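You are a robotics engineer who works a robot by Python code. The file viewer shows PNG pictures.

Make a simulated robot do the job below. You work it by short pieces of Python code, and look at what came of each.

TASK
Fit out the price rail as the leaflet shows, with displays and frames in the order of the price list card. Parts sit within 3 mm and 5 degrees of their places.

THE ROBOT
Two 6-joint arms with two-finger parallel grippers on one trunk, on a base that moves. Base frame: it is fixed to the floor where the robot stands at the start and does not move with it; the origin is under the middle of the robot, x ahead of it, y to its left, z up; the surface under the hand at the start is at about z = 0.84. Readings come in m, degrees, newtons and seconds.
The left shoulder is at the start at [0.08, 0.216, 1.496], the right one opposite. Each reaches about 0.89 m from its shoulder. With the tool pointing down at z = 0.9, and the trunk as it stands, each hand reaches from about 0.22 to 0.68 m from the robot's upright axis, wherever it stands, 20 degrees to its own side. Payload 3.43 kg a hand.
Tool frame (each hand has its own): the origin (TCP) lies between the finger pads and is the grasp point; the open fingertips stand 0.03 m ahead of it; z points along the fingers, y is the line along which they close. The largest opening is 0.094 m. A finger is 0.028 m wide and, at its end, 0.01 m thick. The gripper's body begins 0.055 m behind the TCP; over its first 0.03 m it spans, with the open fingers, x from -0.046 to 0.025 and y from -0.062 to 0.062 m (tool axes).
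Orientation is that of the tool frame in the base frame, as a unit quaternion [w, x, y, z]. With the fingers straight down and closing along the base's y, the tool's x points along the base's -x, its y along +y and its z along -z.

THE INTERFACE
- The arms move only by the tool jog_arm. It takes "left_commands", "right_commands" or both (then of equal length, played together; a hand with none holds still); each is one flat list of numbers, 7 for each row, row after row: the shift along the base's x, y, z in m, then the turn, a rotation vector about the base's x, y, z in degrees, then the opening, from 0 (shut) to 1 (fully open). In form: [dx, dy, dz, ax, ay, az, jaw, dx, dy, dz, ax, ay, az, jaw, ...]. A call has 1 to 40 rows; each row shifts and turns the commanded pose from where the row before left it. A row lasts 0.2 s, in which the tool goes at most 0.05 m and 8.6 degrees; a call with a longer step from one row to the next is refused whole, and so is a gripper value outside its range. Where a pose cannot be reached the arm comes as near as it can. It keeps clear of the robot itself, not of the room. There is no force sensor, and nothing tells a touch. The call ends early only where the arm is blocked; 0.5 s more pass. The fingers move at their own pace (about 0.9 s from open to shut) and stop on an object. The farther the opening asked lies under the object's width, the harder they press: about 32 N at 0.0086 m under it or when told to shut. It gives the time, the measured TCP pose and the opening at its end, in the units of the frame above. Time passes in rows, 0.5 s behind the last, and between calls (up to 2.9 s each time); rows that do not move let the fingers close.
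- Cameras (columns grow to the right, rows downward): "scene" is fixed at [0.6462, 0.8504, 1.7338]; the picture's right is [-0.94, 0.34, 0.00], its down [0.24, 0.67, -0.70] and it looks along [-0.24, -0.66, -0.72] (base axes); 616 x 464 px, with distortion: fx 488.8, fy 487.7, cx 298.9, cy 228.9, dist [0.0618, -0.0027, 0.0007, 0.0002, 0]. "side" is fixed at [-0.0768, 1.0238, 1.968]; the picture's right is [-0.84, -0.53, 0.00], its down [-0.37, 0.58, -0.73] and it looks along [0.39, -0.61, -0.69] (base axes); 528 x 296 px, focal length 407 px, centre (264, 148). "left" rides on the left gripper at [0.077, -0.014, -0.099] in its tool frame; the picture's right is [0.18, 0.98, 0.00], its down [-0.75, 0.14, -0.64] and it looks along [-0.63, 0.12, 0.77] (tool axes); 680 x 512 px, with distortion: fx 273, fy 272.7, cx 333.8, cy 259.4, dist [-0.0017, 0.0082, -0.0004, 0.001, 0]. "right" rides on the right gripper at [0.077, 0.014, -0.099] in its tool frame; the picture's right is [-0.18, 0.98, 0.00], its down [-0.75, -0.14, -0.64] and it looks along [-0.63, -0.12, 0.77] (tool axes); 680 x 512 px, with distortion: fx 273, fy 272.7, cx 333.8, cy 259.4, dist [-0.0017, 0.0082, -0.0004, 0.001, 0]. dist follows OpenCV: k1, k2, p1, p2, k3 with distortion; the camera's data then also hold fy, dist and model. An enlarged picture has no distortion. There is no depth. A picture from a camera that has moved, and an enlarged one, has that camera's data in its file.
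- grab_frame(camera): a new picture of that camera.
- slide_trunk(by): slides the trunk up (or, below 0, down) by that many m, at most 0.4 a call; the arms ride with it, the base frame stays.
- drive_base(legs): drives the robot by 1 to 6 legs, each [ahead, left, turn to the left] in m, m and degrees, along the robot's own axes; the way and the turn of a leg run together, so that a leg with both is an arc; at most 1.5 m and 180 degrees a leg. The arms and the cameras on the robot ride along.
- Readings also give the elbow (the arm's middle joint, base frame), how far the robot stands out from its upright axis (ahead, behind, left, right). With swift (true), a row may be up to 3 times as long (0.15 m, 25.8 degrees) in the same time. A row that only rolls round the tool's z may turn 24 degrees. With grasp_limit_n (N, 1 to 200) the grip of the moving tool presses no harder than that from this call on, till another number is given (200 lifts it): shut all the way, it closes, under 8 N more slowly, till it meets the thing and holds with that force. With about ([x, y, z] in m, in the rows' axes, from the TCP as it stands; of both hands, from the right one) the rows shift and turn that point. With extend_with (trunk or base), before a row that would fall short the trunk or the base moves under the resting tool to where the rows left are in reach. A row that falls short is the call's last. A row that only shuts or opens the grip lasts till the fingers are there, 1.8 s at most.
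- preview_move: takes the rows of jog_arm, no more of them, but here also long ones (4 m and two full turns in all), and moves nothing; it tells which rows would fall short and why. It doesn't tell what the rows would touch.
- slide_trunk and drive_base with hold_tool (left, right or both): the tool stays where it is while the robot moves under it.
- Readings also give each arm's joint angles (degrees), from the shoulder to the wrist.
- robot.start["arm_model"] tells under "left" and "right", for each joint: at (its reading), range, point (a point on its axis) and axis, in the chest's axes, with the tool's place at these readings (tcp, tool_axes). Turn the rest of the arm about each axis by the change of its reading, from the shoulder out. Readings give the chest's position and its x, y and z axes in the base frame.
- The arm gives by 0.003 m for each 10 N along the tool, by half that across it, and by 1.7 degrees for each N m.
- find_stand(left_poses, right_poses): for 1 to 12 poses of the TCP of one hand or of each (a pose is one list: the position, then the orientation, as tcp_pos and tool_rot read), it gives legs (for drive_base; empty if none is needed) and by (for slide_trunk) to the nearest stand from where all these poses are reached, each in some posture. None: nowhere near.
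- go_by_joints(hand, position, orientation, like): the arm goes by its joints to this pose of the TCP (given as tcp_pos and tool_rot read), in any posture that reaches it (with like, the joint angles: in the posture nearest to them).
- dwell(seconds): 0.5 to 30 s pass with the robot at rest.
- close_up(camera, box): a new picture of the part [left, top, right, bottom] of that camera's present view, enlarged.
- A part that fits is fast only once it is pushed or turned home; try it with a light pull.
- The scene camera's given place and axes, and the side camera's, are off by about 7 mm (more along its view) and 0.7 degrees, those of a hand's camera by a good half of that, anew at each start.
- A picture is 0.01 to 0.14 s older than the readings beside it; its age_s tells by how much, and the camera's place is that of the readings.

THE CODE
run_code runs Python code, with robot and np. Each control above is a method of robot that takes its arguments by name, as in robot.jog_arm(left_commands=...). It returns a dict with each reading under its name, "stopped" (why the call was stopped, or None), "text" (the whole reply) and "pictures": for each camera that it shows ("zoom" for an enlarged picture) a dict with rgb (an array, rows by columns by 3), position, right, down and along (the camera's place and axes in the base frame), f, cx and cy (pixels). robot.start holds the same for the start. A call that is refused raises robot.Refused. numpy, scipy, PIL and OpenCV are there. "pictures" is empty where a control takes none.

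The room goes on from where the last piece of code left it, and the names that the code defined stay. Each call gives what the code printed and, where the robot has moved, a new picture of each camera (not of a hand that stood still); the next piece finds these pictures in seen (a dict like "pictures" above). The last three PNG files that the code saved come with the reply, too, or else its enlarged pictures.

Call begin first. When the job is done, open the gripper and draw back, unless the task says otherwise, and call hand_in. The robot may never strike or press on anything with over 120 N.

Request:
begin()

```text
The code runs in /workdir/runs/start0.
t: 0.0
left_tcp_pos: [0.4891, 0.6828, 1.1608]
left_tool_rot: [0.0, 0.0, 1.0, -0.001]
left_width: 0.094
left_joint angles: [48.8, 51.7, 0.0, 56.9, 0.0, -108.5, -48.8]
left_elbow: [0.282, 0.444, 1.2986]
right_tcp_pos: [0.6024, -0.1726, 1.0944]
right_tool_rot: [-0.001, 0.0, 1.0, 0.0]
right_width: 0.0942
right_joint angles: [-4.6, 31.0, 0.0, 83.2, 0.0, -114.1, 4.6]
right_elbow: [0.2977, -0.1992, 1.2051]
trunk travel left (down, up): [-0.827, 0.013]
robot x, y, heading: [-0.0023, 0.0022, -0.1]
stands out: [0.648, 0.332, 0.744, 0.304]
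chest position: [0.0003, 0.0009, 1.4957]
chest axes: [[1.0, 0.0, -0.0003], [0.0, 1.0, -0.0001], [0.0003, 0.0001, 1.0]]
at 0 s; pictures: scene, right, left, side
```

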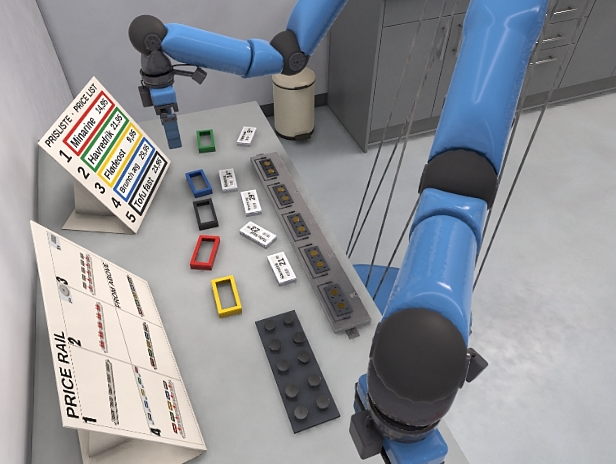

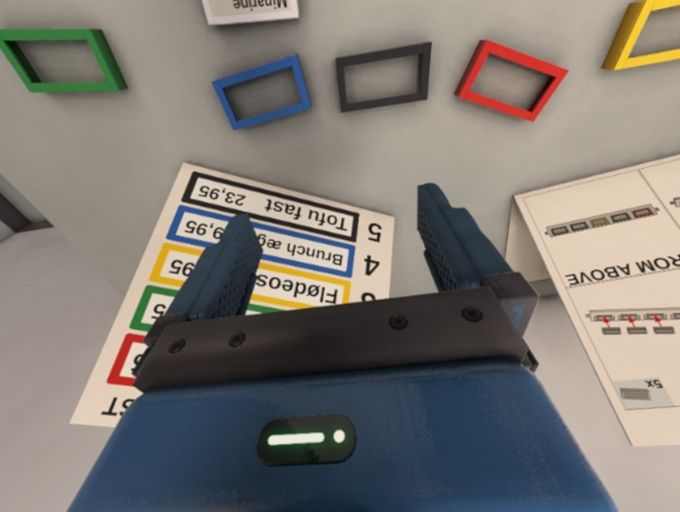

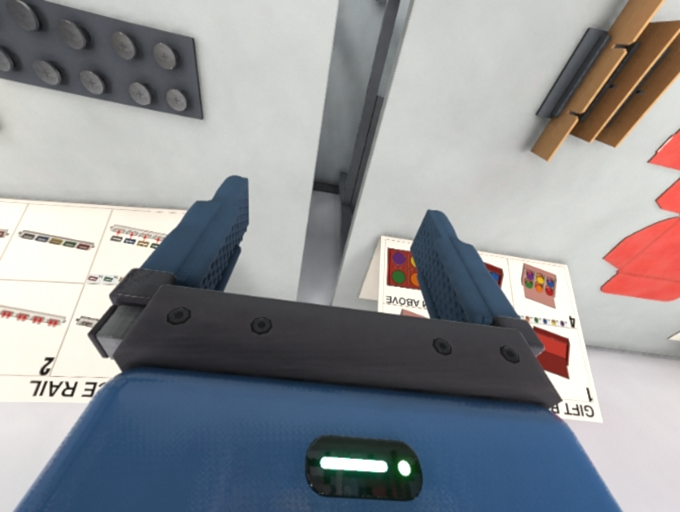

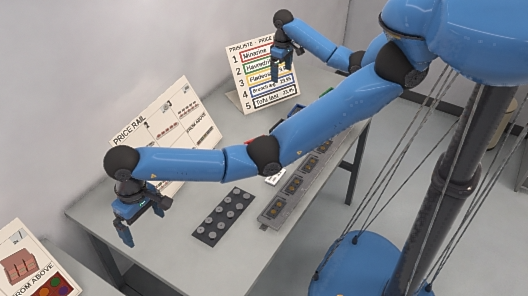

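```python
import os
print(os.getcwd())
print(robot.start.keys())
print(robot.start["arm_model"])
from PIL import Image
def save(p, name):
    Image.fromarray(np.asarray(p['rgb']).astype(np.uint8)).save(name)
r=robot.close_up(camera="scene", box=[20,210,220,464]); save(r['pictures']['zoom'],'a.png')
print({k:v for k,v in r['pictures']['zoom'].items() if k!='rgb'}, r['pictures']['zoom']['rgb'].shape)
r=robot.close_up(camera="scene", box=[30,70,190,240]); save(r['pictures']['zoom'],'b.png')
r=robot.close_up(camera="scene", box=[170,110,390,350]); save(r['pictures']['zoom'],'c.png')
```

```text
/workdir/runs/start0
dict_keys(['stopped', 'text', 't', 'left_tcp_pos', 'left_tool_rot', 'left_width', 'left_joint angles', 'left_elbow', 'right_tcp_pos', 'right_tool_rot', 'right_width', 'right_joint angles', 'right_elbow', 'trunk travel left (down, up)', 'robot x, y, heading', 'stands out', 'chest position', 'chest axes', 'pictures', 'arm_model'])
{'left': {'at': [48.8, 51.67, 0.0, 56.88, 0.0, -108.55, -48.8], 'range': [[-107.0, 107.0], [-66.0, 124.0], [0.0, 0.0], [2.0, 147.0], [-164.0, 164.0], [-115.0, 115.0], [-172.0, 172.0]], 'point': [[0.0796, 0.2154, 0.1021], [0.0796, 0.2154, 0.0003], [0.1358, 0.2796, -0.0671], [0.2821, 0.4467, -0.1954], [0.3533, 0.528, -0.1981], [0.4881, 0.682, -0.1294], [0.4881, 0.682, -0.1994]], 'axis': [[-0.0003, -0.0001, 1.0], [0.7524, -0.6587, 0.0001], [0.0, 0.0, 0.0], [0.7524, -0.6587, 0.0001], [-0.6244, -0.7132, -0.3184], [0.7524, -0.6587, 0.0001], [-0.0003, -0.0002, 1.0]], 'slides': [False, False, False, False, False, False, False], 'tcp': [0.4882, 0.6821, -0.3344], 'tool_axes': [[-1.0, 0.0, -0.0003], [0.0, 1.0, 0.0002], [0.0003, 0.0002, -1.0]]}, 'right': {'at': [-4.62, 30.97, 0.0, 83.17, 0.0, -114.14, 4.61], 'range': [[-107.0, 107.0], [-66.0, 124.0],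 [0.0, 0.0], [2.0, 147.0], [-164.0, 164.0], [-115.0, 115.0], [-172.0, 172.0]], 'point': [[0.0796, -0.2158, 0.1021], [0.0796, -0.2158, 0.0002], [0.1354, -0.2113, -0.093], [0.2972, -0.1982, -0.2915], [0.4047, -0.1895, -0.2836], [0.6011, -0.1737, -0.1953], [0.6011, -0.1737, -0.2653]], 'axis': [[0.0003, 0.0001, -1.0], [0.0805, -0.9968, -0.0001], [0.0, 0.0, 0.0], [0.0805, -0.9968, -0.0001], [0.9094, 0.0734, 0.4093], [0.0805, -0.9968, 0.0], [0.0003, 0.0001, -1.0]], 'slides': [False, False, False, False, False, False, False], 'tcp': [0.6012, -0.1737, -0.4003], 'tool_axes': [[-1.0, 0.0, -0.0003], [0.0, 1.0, 0.0001], [0.0003, 0.0001, -1.0]]}}
{'position': array([0.6462, 0.8504, 1.7338]), 'right': array([-0.9408,  0.3391,  0.    ]), 'down': array([ 0.2426,  0.673 , -0.6987]), 'along': array([-0.2369, -0.6573, -0.7154]), 'f': 900.5, 'cx': 573.9, 'cy': 34.7, 'age_s': 0.04} (462, 616, 3)
at 0 s; pictures: a.png, b.png, c.png
```

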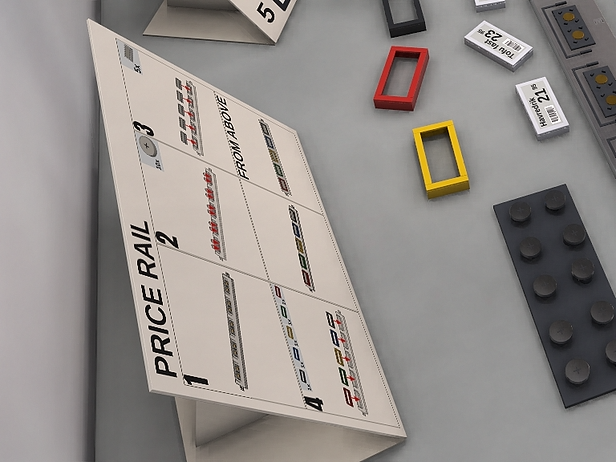

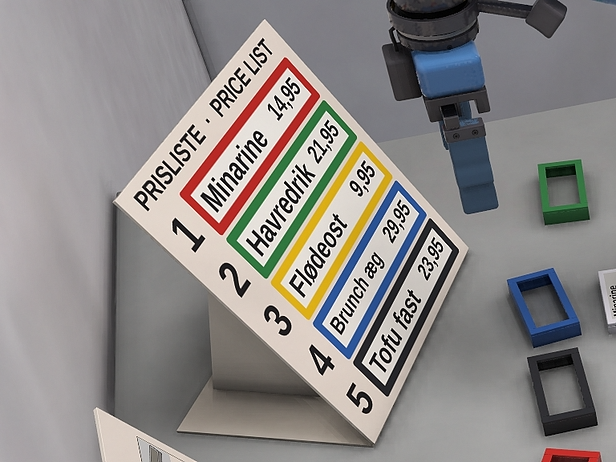

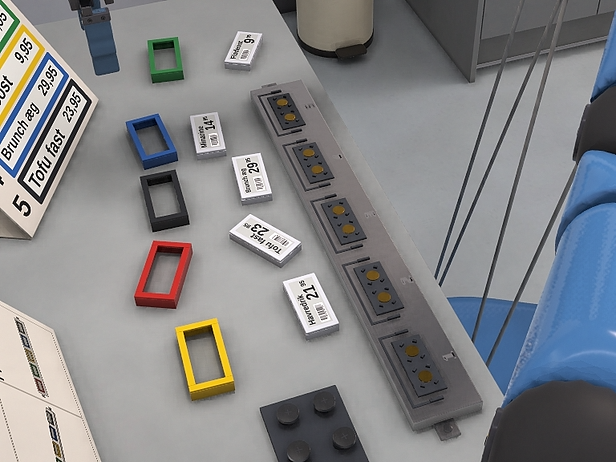

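```python
def zoom(cam, box, name=None):
    r=robot.close_up(camera=cam, box=[int(b) for b in box]); p=r['pictures']['zoom']
    if name: save(p,name)
    return p
def pix2ray(p,u,v):
    import cv2
    if 'dist' in p and p['dist'] is not None:
        K=np.array([[p['f'],0,p['cx']],[0,p.get('fy',p['f']),p['cy']],[0,0,1.]])
        x,y=cv2.undistortPoints(np.array([[[u,v]]],float),K,np.array(p['dist'],float))[0,0]
    else:
        x=(u-p['cx'])/p['f']; y=(v-p['cy'])/p['f']
    return np.array(p['right'])*x+np.array(p['down'])*y+np.array(p['along'])
def pix2z(p,u,v,z):
    d=pix2ray(p,u,v); o=np.array(p['position']); return o+d*(z-o[2])/d[2]
for k,p in robot.start['pictures'].items(): print(k,{a:b for a,b in p.items() if a!='rgb'})
p=zoom('scene',[40,220,160,330],'a.png')
p=zoom('scene',[60,300,190,450],'b.png')
p=zoom('left',[0,190,210,410],'c.png')
```

```text
scene {'position': array([0.6462, 0.8504, 1.7338]), 'right': array([-0.9408,  0.3391,  0.    ]), 'down': array([ 0.2426,  0.673 , -0.6987]), 'along': array([-0.2369, -0.6573, -0.7154]), 'f': 488.8, 'cx': 298.9, 'cy': 228.9, 'fy': 487.7, 'dist': array([ 0.0618, -0.0027,  0.0007,  0.0002,  0.    ]), 'model': 'radial', 'age_s': 0.04}
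right {'position': array([ 0.5244, -0.1594,  1.1937]), 'right': array([ 1.846e-01,  9.828e-01, -4.000e-04]), 'down': array([ 0.7537, -0.1413,  0.6419]), 'along': array([ 0.6308, -0.1188, -0.7668]), 'f': 273.0, 'cx': 333.8, 'cy': 259.4, 'fy': 272.7, 'dist': array([-0.0017,  0.0082, -0.0004,  0.001 ,  0.    ]), 'model': 'radial', 'age_s': 0.044}
left {'position': array([0.4127, 0.6685, 1.2595]), 'right': array([-1.828e-01,  9.831e-01, -6.000e-04]), 'down': array([0.7538, 0.1406, 0.642 ]), 'along': array([ 0.6312,  0.1168, -0.7668]), 'f': 273.0, 'cx': 333.8, 'cy': 259.4, 'fy': 272.7, 'dist': array([-0.0017,  0.0082, -0.0004,  0.001 ,  0.    ]), 'model': 'radial', 'age_s': 0.043}
side {'position': array([-0.0768,  1.0238,  1.968 ]), 'right': array([-0.845 , -0.5348,  0.    ]), 'down': array([-0.3673,  0.5804, -0.7268]), 'along': array([ 0.3887, -0.6141, -0.6869]), 'f': 406.6, 'cx': 264.0, 'cy': 148.0, 'age_s': 0.024}
at 0 s; pictures: a.png, b.png, c.png
```

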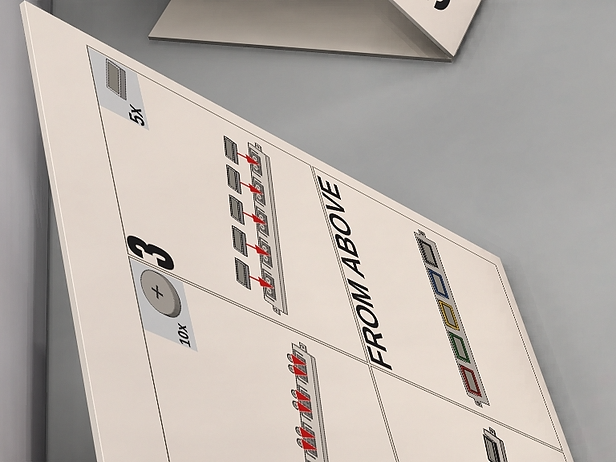

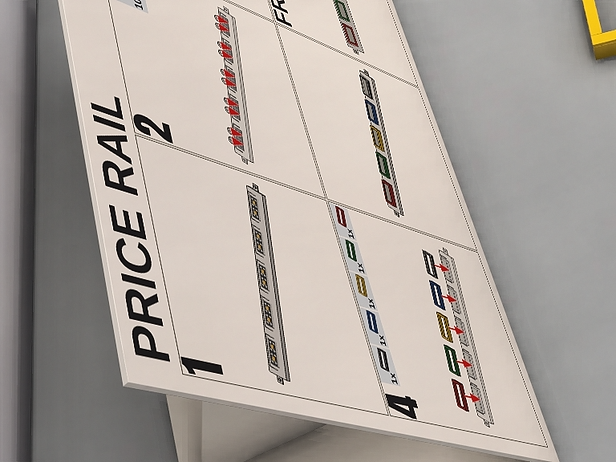

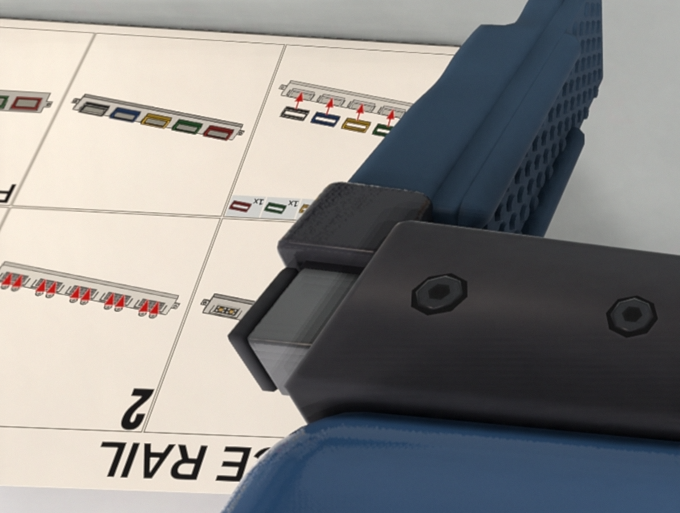

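```python
S=robot.start['pictures']['scene']
pts={'rail_far':(264,154),'rail_near':(350,328),'slot5':(266,168),'slot4':(280,195),'slot3':(297,225),'slot2':(316,259),'slot1':(336,299),
'tray1':(256,321),'tray2':(295,310),'tray3':(339,415),'tray4':(294,433),'yellow':(226,296),'red':(205,252),'black':(205,213),'blue':(198,182),'green':(205,140),
'Flod':(246,135),'Min':(228,179),'Brunch':(251,202),'Tofu':(258,234),'Havre':(282,268),'leafBR':(148,281),'leafBL':(205,450),'cardBL':(135,233),'cardBR':(171,161)}
for k,(u,v) in pts.items(): print(k,pix2z(S,u,v,0.845).round(3))
p=zoom('scene',[290,240,390,345],'a.png')
p=zoom('scene',[250,305,350,435],'b.png')
p=zoom('scene',[235,140,325,240],'c.png')
```

```text
rail_far [ 0.344 -0.296  0.845]
rail_near [0.35  0.347 0.845]
slot5 [ 0.358 -0.231  0.845]
slot4 [ 0.356 -0.105  0.845]
slot3 [0.352 0.019 0.845]
slot2 [0.348 0.143 0.845]
slot1 [0.348 0.267 0.845]
tray1 [0.532 0.262 0.845]
tray2 [0.444 0.264 0.845]
tray3 [0.445 0.51  0.845]
tray4 [0.534 0.512 0.845]
yellow [0.576 0.176 0.845]
red [0.593 0.03  0.845]
black [ 0.563 -0.105  0.845]
blue [ 0.555 -0.235  0.845]
green [ 0.494 -0.425  0.845]
Flod [ 0.368 -0.408  0.845]
Min [ 0.473 -0.219  0.845]
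Brunch [ 0.439 -0.105  0.845]
Tofu [0.455 0.016 0.845]
Havre [0.433 0.142 0.845]
leafBR [0.733 0.074 0.845]
leafBL [0.689 0.486 0.845]
cardBL [ 0.743 -0.092  0.845]
cardBR [ 0.609 -0.355  0.845]
at 0 s; pictures: a.png, b.png, c.png
```

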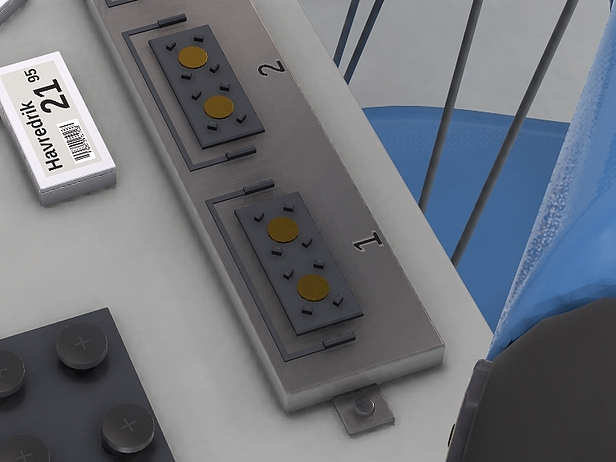

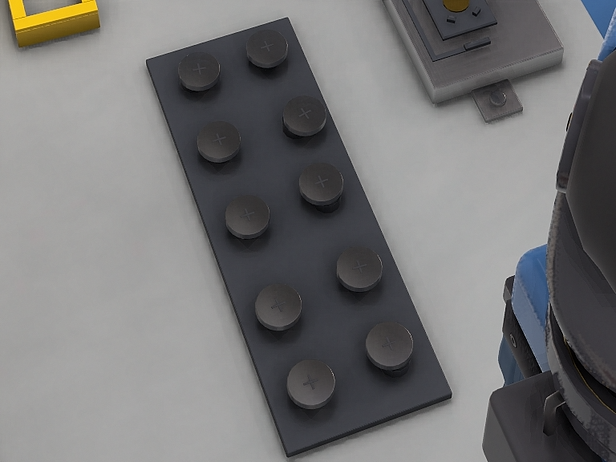

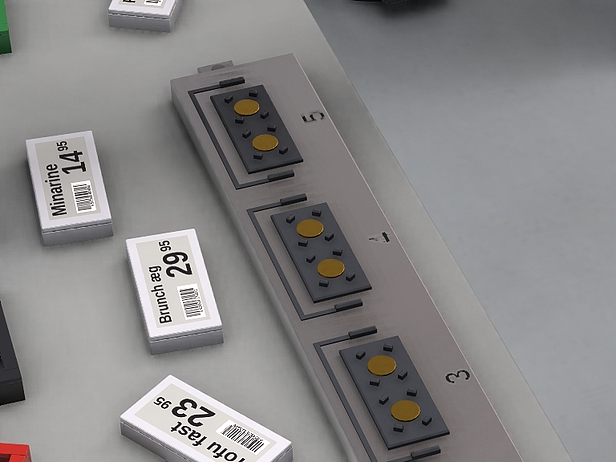

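```python
import cv2
from scipy.spatial.transform import Rotation as Rot
def q2R(q): return Rot.from_quat([q[1],q[2],q[3],q[0]])
def R2q(R):
    q=R.as_quat(); return [q[3],q[0],q[1],q[2]]
DOWN=q2R([0,0,1,0])
def ori(yaw=0,pitch=0,roll=0):
    # pitch>0: fingers swing toward +x (before yaw)
    return Rot.from_euler('z',yaw,degrees=True)*Rot.from_euler('y',-pitch,degrees=True)*Rot.from_euler('x',roll,degrees=True)*DOWN
ST={'last':robot.start,'jaw':{'left':1.0,'right':1.0}}
def upd(r):
    ST['last']=r
    if r.get('stopped'): print('STOPPED:',r['stopped'])
    return r
def pose(h):
    r=ST['last']; return np.array(r[h+'_tcp_pos'],float), q2R(r[h+'_tool_rot'])
CMD={h:pose(h) for h in ('left','right')}
def rows_to(p0,R0,p1,R1,jaw,step=0.04,astep=7.5):
    d=np.array(p1)-p0; rv=(R1*R0.inv()).as_rotvec(degrees=True)
    n=int(max(1,np.ceil(np.linalg.norm(d)/step),np.ceil(np.linalg.norm(rv)/astep)))
    return [list(d/n)+list(rv/n)+[jaw] for i in range(n)]
def jog(h,rows,**kw):
    r=None
    for i in range(0,len(rows),40):
        flat=[float(x) for row in rows[i:i+40] for x in row]
        r=upd(robot.jog_arm(**{h+'_commands':flat},**kw))
        if r.get('stopped'): break
    return r
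def goto(h,p,R=None,jaw=None,step=0.04,astep=7.5,**kw):
    p0,R0=pose(h)
    if R is None: R=R0
    if jaw is None: jaw=ST['jaw'][h]
    ST['jaw'][h]=jaw
    return jog(h,rows_to(p0,R0,p,R,jaw,step,astep),**kw)
def show(h):
    p,R=pose(h); e=(R*DOWN.inv()).as_euler('ZYX',degrees=True)
    print(h,p.round(4),'ypr',e.round(2),'w',ST['last'][h+'_width'],'J',ST['last'][h+'_joint angles'],'t',ST['last']['t'])
def tri(obs):
    A=np.zeros((3,3));b=np.zeros(3)
    for p,u,v in obs:
        d=pix2ray(p,u,v); d/=np.linalg.norm(d); M=np.eye(3)-np.outer(d,d); A+=M; b+=M@np.array(p['position'])
    return np.linalg.solve(A,b)
D=robot.start['pictures']['side']
print(tri([(S,31,220),(D,180,74)]), tri([(S,64,427),(D,96,151)]), tri([(S,94,77),(D,277,33)]),tri([(S,38,143),(D,226,46)]))
p0,R0=pose('left')
rows=rows_to(p0,R0,[0.52,0.28,1.16],ori(-8,35),1.0)
print(robot.preview_move(left_commands=[float(x) for r in rows for x in r])['text'])
```

```text
[0.87885045 0.10224408 1.1228374 ] [0.82962182 0.53012512 1.12207956] [ 0.73994142 -0.37150317  1.12377675] [ 0.87976149 -0.1858674   1.09708447]
left hand would fall short: row 3, 4, 5 (row 3: joint 5 at its end (1 is at the shoulder); short by 0.025 m and 2.0 degrees; another posture of the arm reaches the last pose; with extend_with the robot looks for a place from which the rows are in reach)
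at 0 s; pictures: scene, side
```

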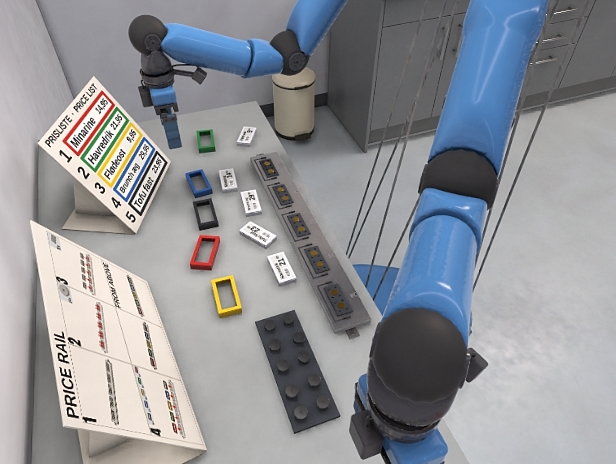

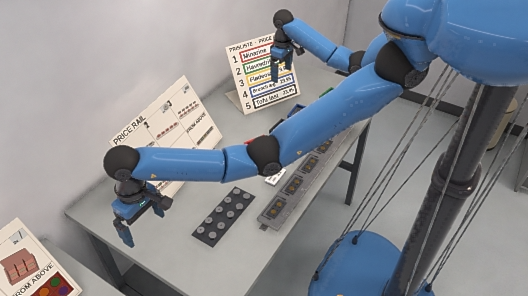

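```python
def flat(rows): return [float(x) for r in rows for x in r]
def prev(h,wps,jaw=1.0):
    p0,R0=pose(h); rows=[]
    for p,R in wps:
        rows+=rows_to(p0,R0,p,R,jaw); p0=np.array(p); R0=R
    t=robot.preview_move(**{h+'_commands':flat(rows[:40])})['text']; print(len(rows),t.split('\n')[0]); return t
t=prev('left',[([0.52,0.66,1.13],ori(0,25)),([0.58,0.28,1.10],ori(-8,35))])
```

```text
14 every row is in reach
at 0 s; pictures: scene, side
```

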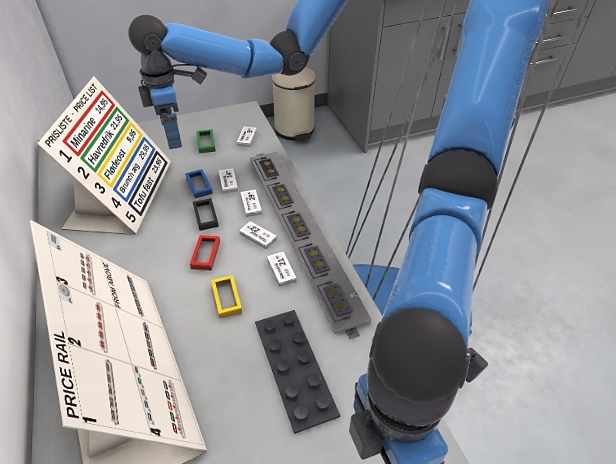

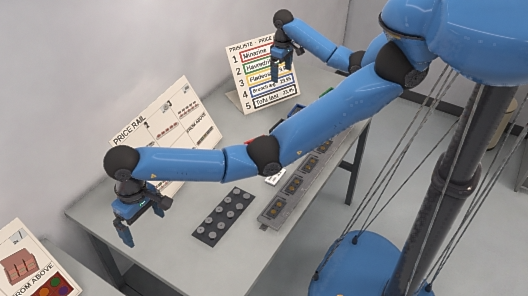

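```python
goto('left',[0.52,0.66,1.13],ori(0,25)); show('left')
goto('left',[0.58,0.28,1.12],ori(-8,40)); show('left')
```

```text
left [0.5196 0.6575 1.1293] ypr [ -0.18 -24.96   0.27] w 0.094 J [51.4, 39.0, 0.0, 72.1, 19.2, -94.5, -47.2] t 1.3
left [0.5772 0.2805 1.1202] ypr [ -7.44 -39.97  -0.34] w 0.094 J [12.9, 8.0, 0.0, 113.8, 13.2, -83.7, -17.4] t 3.8
at 4 s; pictures: scene, left, side
```

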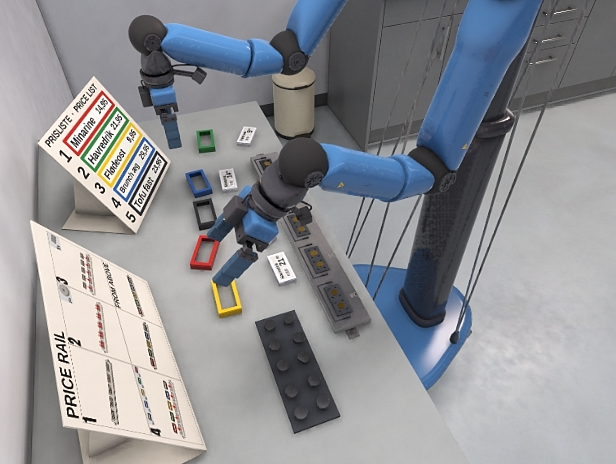

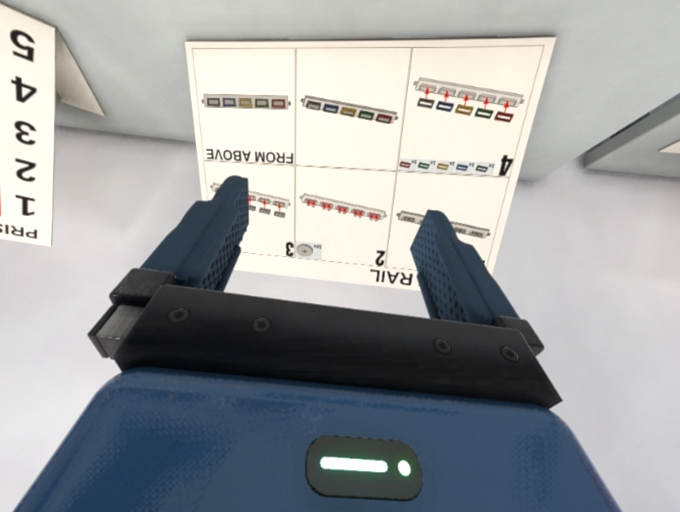

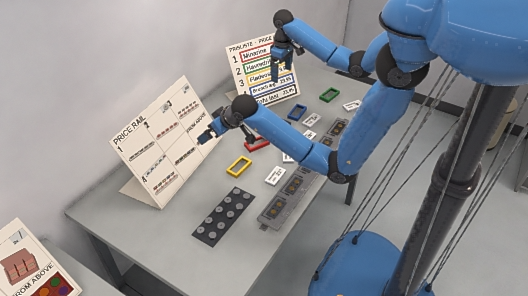

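```python
r=goto('left',[0.66,0.28,1.15],ori(-8,52)); show('left')
def saverot(p,name): Image.fromarray(np.asarray(p['rgb'])[::-1,::-1].astype(np.uint8)).save(name)
r=robot.grab_frame(camera='left'); saverot(r['pictures']['left'],'a.png')
```

```text
left [0.6617 0.2805 1.1499] ypr [ -8.63 -52.24   0.4 ] w 0.094 J [11.8, 15.8, 0.0, 102.8, 16.7, -68.9, -19.0] t 5.0
at 5 s; pictures: scene, left, side, a.png
```

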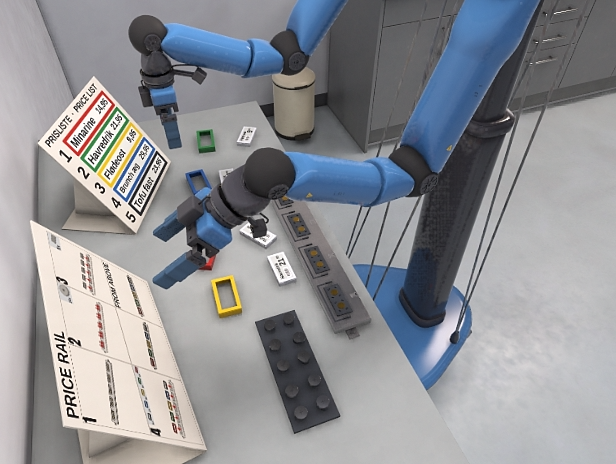

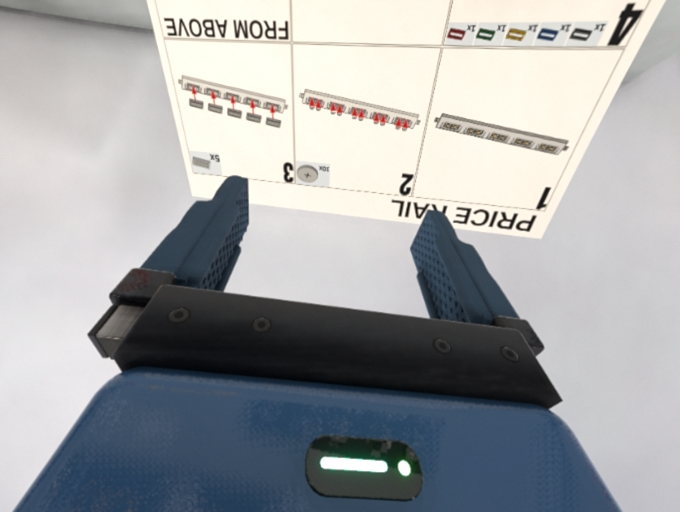

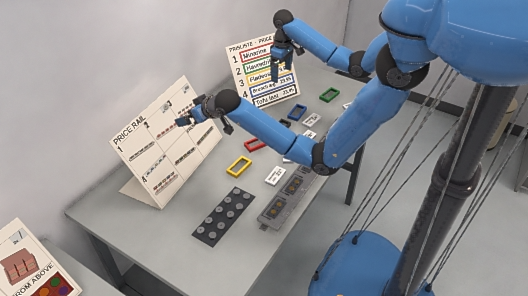

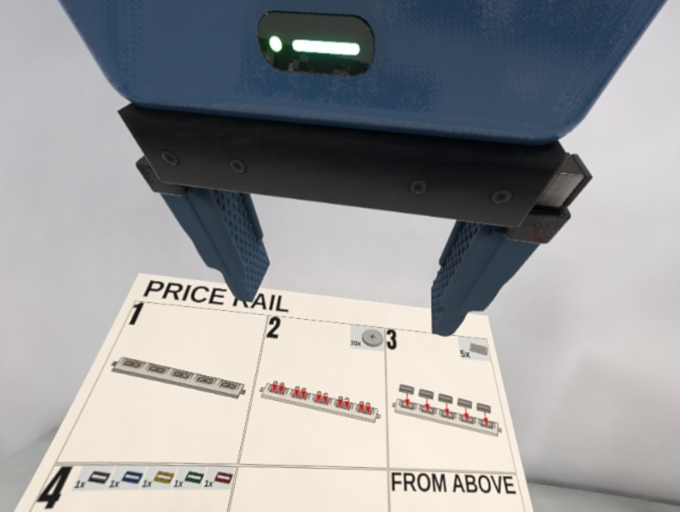

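```python
saverot(zoom('left',[425,80,585,200]),'a.png')
saverot(zoom('left',[285,75,435,195]),'b.png')
saverot(zoom('left',[165,65,305,185]),'c.png')
```

```text
at 5 s; pictures: a.png, b.png, c.png
```

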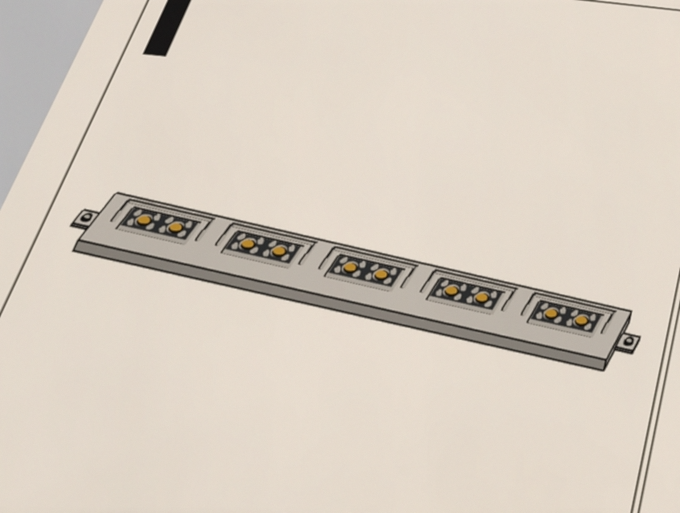

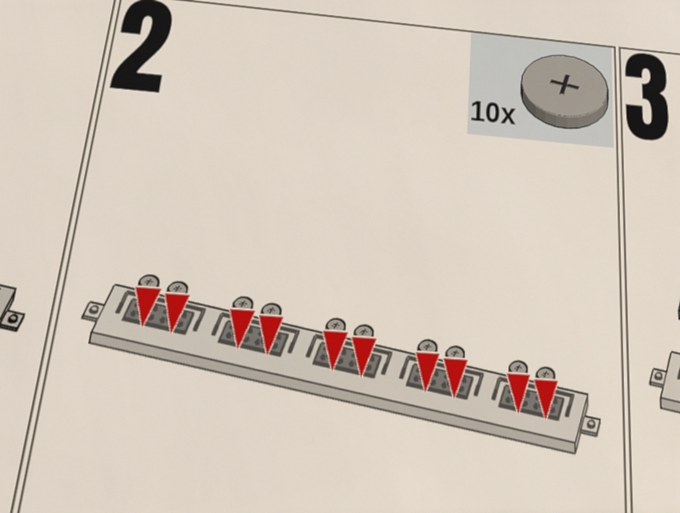

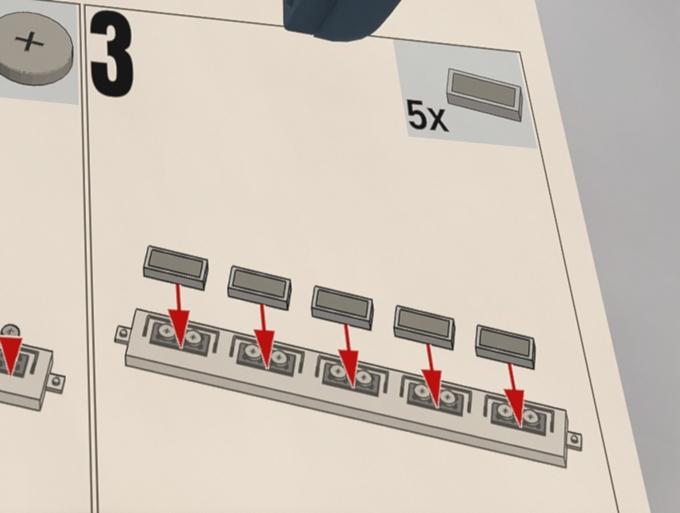

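```python
r=goto('left',[0.62,0.28,1.07],ori(-8,42)); show('left')
r=robot.grab_frame(camera='left'); saverot(r['pictures']['left'],'a.png')
```

```text
left [0.6205 0.2809 1.0692] ypr [ -7.49 -41.93  -0.32] w 0.094 J [11.8, 10.6, 0.0, 100.0, 13.9, -71.0, -19.2] t 6.2
at 6 s; pictures: scene, left, side, a.png
```

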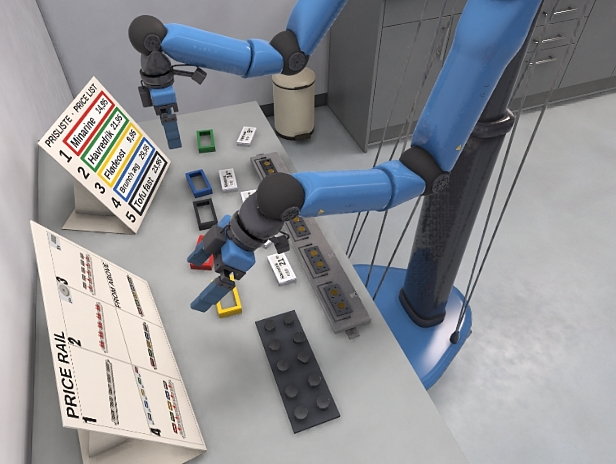

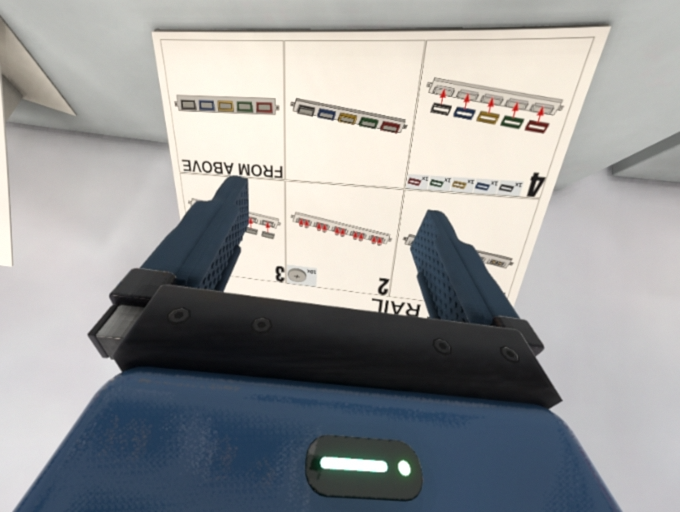

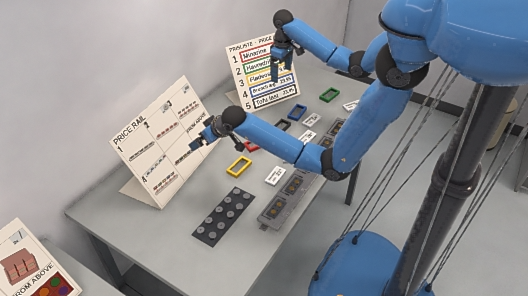

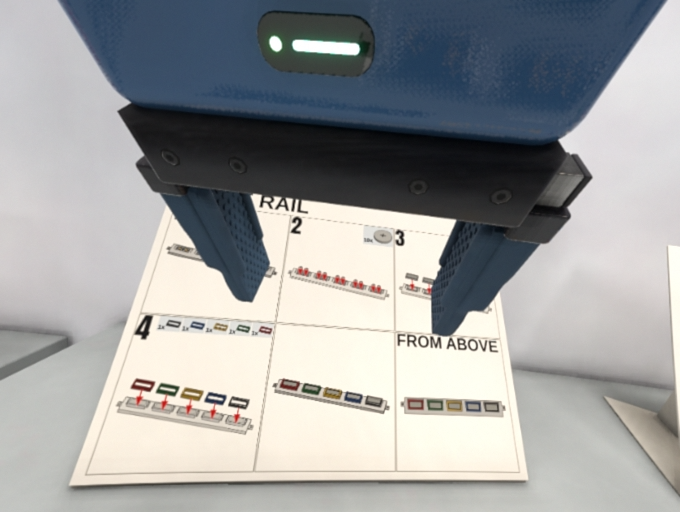

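```python
saverot(zoom('left',[400,60,580,200]),'a.png')
saverot(zoom('left',[285,75,415,160]),'b.png')
saverot(zoom('left',[168,65,288,145]),'c.png')
```

```text
at 6 s; pictures: a.png, b.png, c.png
```

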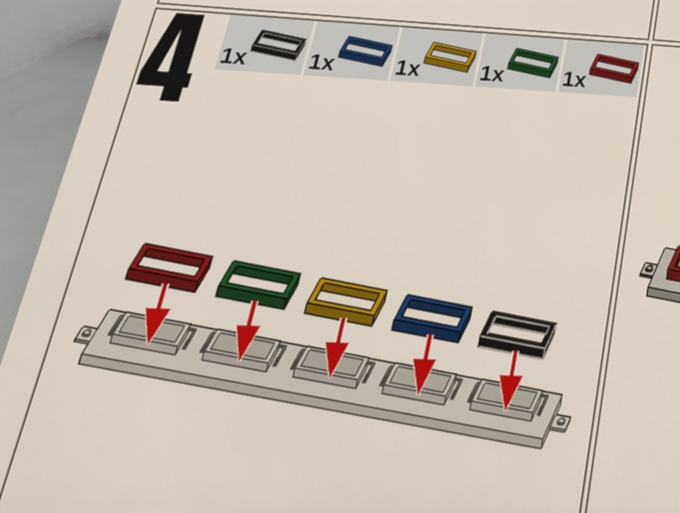

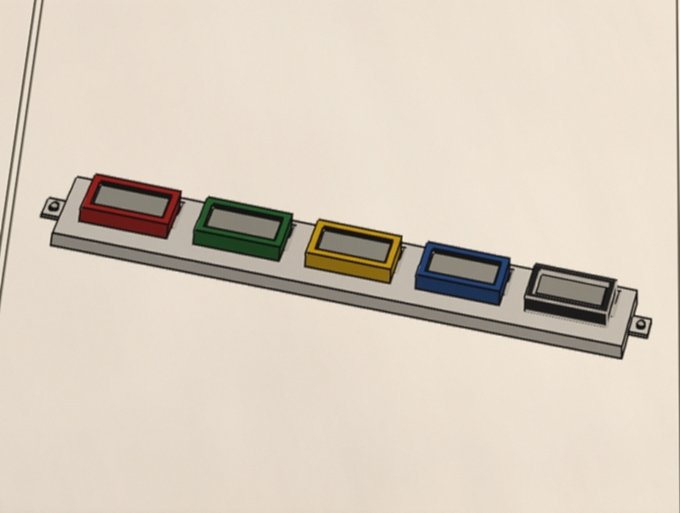

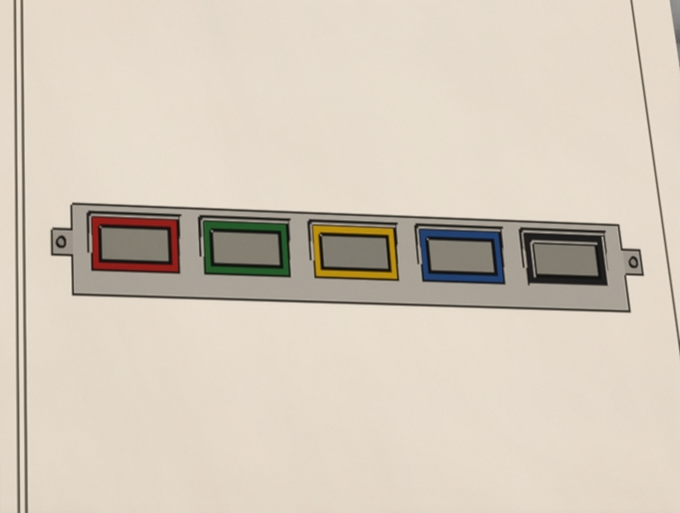

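```python
VIEWS=[]
def snap(h,tag=''):
    r=robot.grab_frame(camera=h); p=r['pictures'][h]; p['tcp']=pose(h); p['h']=h; p['tag']=tag; VIEWS.append(p); return p
def zoomv(h,box,tag=''):
    p=zoom(h,box); p['tcp']=pose(h); p['h']=h; p['tag']=tag; return p
r=goto('left',[0.53,0.36,1.0],ori(0,10))
r=goto('left',[0.50,0.38,0.96],ori(0,0)); show('left')
p=snap('left','tray')
```

```text
left [0.4988 0.3791 0.9597] ypr [-0.23 -0.34  0.  ] w 0.094 J [21.4, 15.0, 0.0, 83.2, 0.1, -97.9, -21.6] t 8.5
at 9 s; pictures: scene, left, side
```

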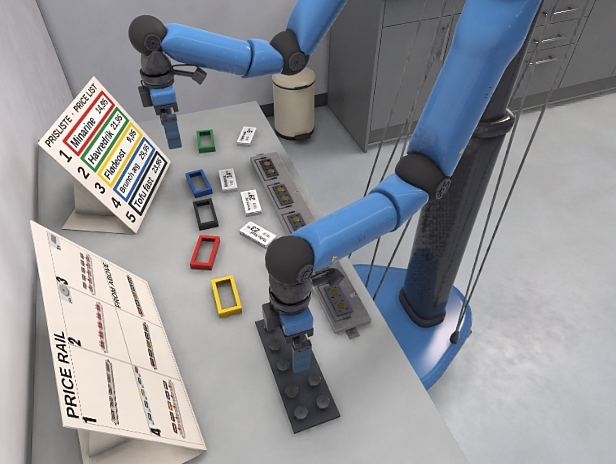

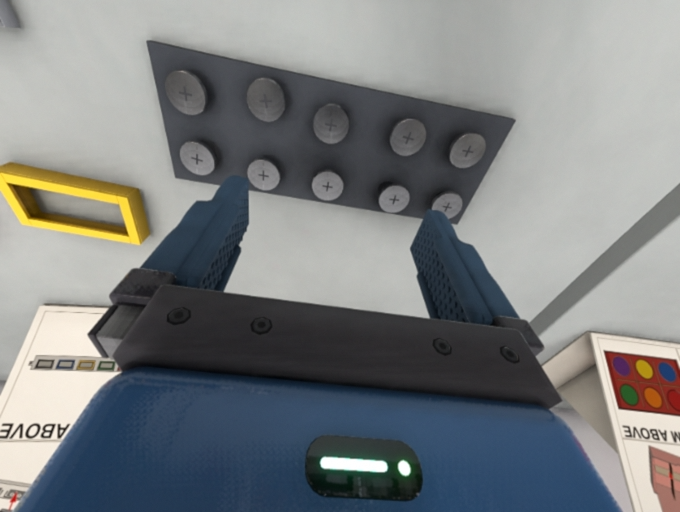

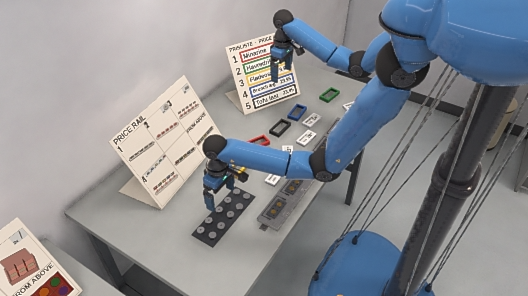

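```python
TR=[]
p=zoomv('left',[140,30,360,215]); TR.append(p); save(p,'a.png')
p=zoomv('left',[300,80,520,235]); TR.append(p)
r=goto('left',[0.38,0.21,0.96],ori(0,0)); show('left')
p=snap('left','rail')
p=zoomv('left',[200,20,500,200]); save(p,'b.png')
```

```text
left [0.382  0.2109 0.9613] ypr [0.34 0.11 0.23] w 0.094 J [-1.1, -8.3, 0.0, 111.0, -0.2, -102.8, 1.4] t 10.2
at 10 s; pictures: scene, left, side, a.png, b.png
```

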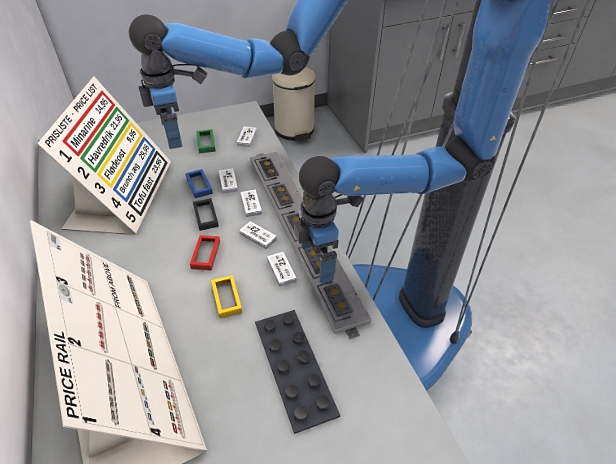

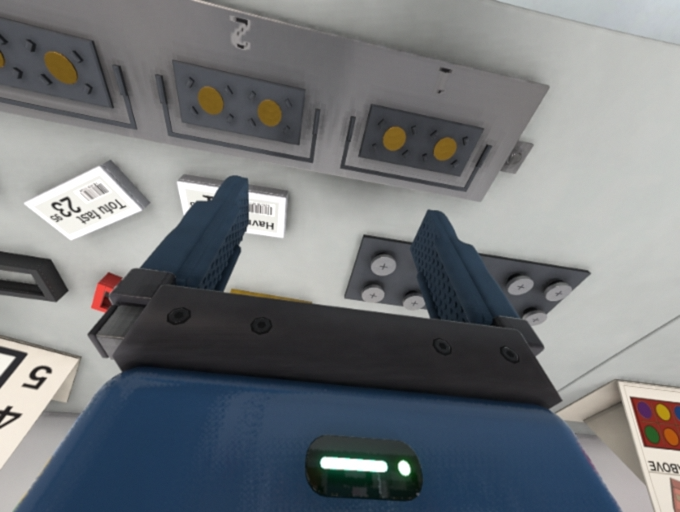

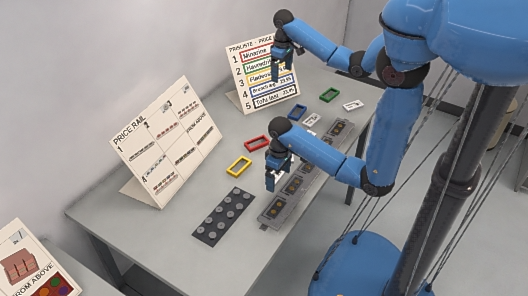

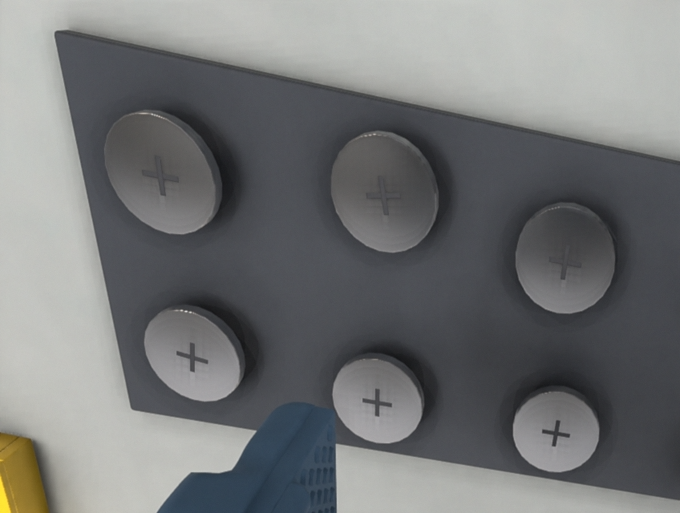

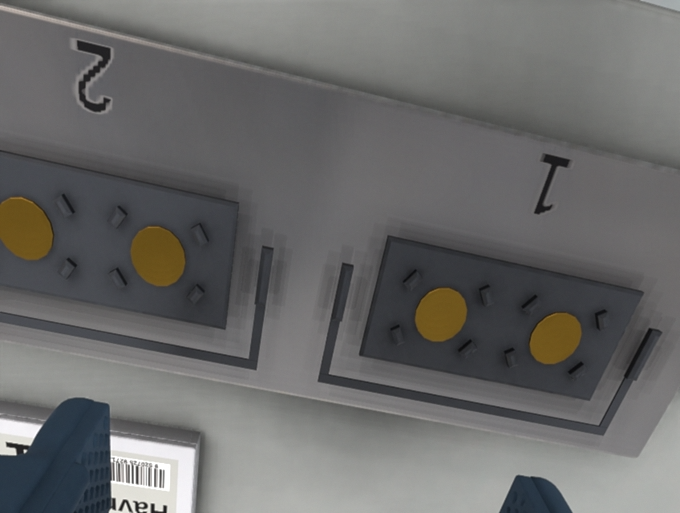

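```python
CAL={'left':[],'right':[]}
CAL['left'].append(VIEWS[-1])
def view_at(h,target,yaw,pitch,roll,dist):
    R=ori(yaw,pitch,roll)
    # place so that target sits along tool z at dist beyond TCP, shifted a bit to the camera's side
    return np.array(target)-R.apply([0.02,0,dist]),R
tg=[0.355,0.205,0.86]
lst=[(0,0,0,0.075),(35,0,0,0.09),(70,0,0,0.08),(90,10,0,0.10),(45,20,0,0.11),(0,25,0,0.09),(-40,15,0,0.10),(-85,0,0,0.08),(-50,0,0,0.12),(0,0,20,0.10),(0,0,-20,0.10),(0,-8,0,0.08)]
t=prev('left',[view_at('left',tg,*a) for a in lst[:5]])
for a in lst:
    p,R=view_at('left',tg,*a); r=goto('left',p,R)
    if r['stopped']: break
    upd(robot.dwell(seconds=0.5)); show('left')
    CAL['left'].append(snap('left','cal'))
def montage(ps,name,cols=4,scale=0.5):
    ims=[cv2.resize(np.asarray(p['rgb'] if isinstance(p,dict) else p).astype(np.uint8),None,fx=scale,fy=scale,interpolation=cv2.INTER_AREA) for p in ps]
    hh=max(i.shape[0] for i in ims); ww=max(i.shape[1] for i in ims); rows=int(np.ceil(len(ims)/cols))
    M=np.zeros((rows*hh,cols*ww,3),np.uint8)
    for k,i in enumerate(ims): M[k//cols*hh:k//cols*hh+i.shape[0],k%cols*ww:k%cols*ww+i.shape[1]]=i
    Image.fromarray(M).save(name)
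montage(CAL['left'],'a.png')
```

```text
21 every row is in reach
left [0.3736 0.2036 0.9353] ypr [-0.23  0.23  0.11] w 0.094 J [-2.5, -9.7, 0.0, 107.7, -0.1, -98.2, 2.3] t 11.3
left [0.3733 0.2177 0.9474] ypr [34.91 -0.07 -0.14] w 0.094 J [0.5, -10.0, 0.0, 110.3, 0.1, -100.1, 34.6] t 13.2
left [0.3613 0.2237 0.9403] ypr [ 7.037e+01  1.600e-01 -3.000e-02] w 0.094 J [1.6, -12.0, 0.0, 110.8, 0.0, -98.6, 68.7] t 15.1
left [0.3559 0.2067 0.9623] ypr [ 89.75 -10.14   0.1 ] w 0.094 J [-9.4, -12.1, 0.0, 114.3, -10.3, -103.7, 96.9] t 16.6
left [0.3411 0.1925 0.9697] ypr [ 45.18 -20.05  -0.11] w 0.094 J [-19.1, -21.0, 0.0, 121.0, -17.9, -90.9, 62.6] t 18.9
left [0.3357 0.2063 0.9509] ypr [ -0.03 -25.18   0.12] w 0.094 J [-4.1, -30.3, 0.0, 121.9, -2.0, -66.4, 4.5] t 21.1
left [0.3495 0.2065 0.9608] ypr [-40.22 -15.09  -0.1 ] w 0.094 J [6.7, -20.0, 0.0, 119.5, 11.1, -89.2, -46.0] t 23.2
left [0.3566 0.1867 0.9392] ypr [-8.473e+01  1.000e-02 -1.600e-01] w 0.094 J [-6.1, -12.4, 0.0, 111.0, -0.1, -98.7, -78.7] t 25.5
left [0.368  0.1904 0.9802] ypr [-50.16   0.15   0.06] w 0.094 J [-5.3, -9.9, 0.0, 116.2, -0.1, -106.4, -44.9] t 27.4
left [0.375  0.1689 0.9537] ypr [ 0.09 -0.13 20.28] w 0.094 J [-21.8, -6.2, 0.0, 105.6, -19.7, -106.2, 17.5] t 29.8
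left [0.3757 0.2387 0.9549] ypr [  0.13  -0.09 -20.15] w 0.094 J [17.8, -7.4, 0.0, 106.9, 19.9, -104.9, -13.5] t 31.9
left [0.3842 0.2058 0.9356] ypr [-0.22  7.91  0.1 ] w 0.094 J [-1.7, -3.6, 0.0, 101.7, 0.1, -106.0, 1.6] t 33.6
at 34 s; pictures: scene, left, side, a.png
```

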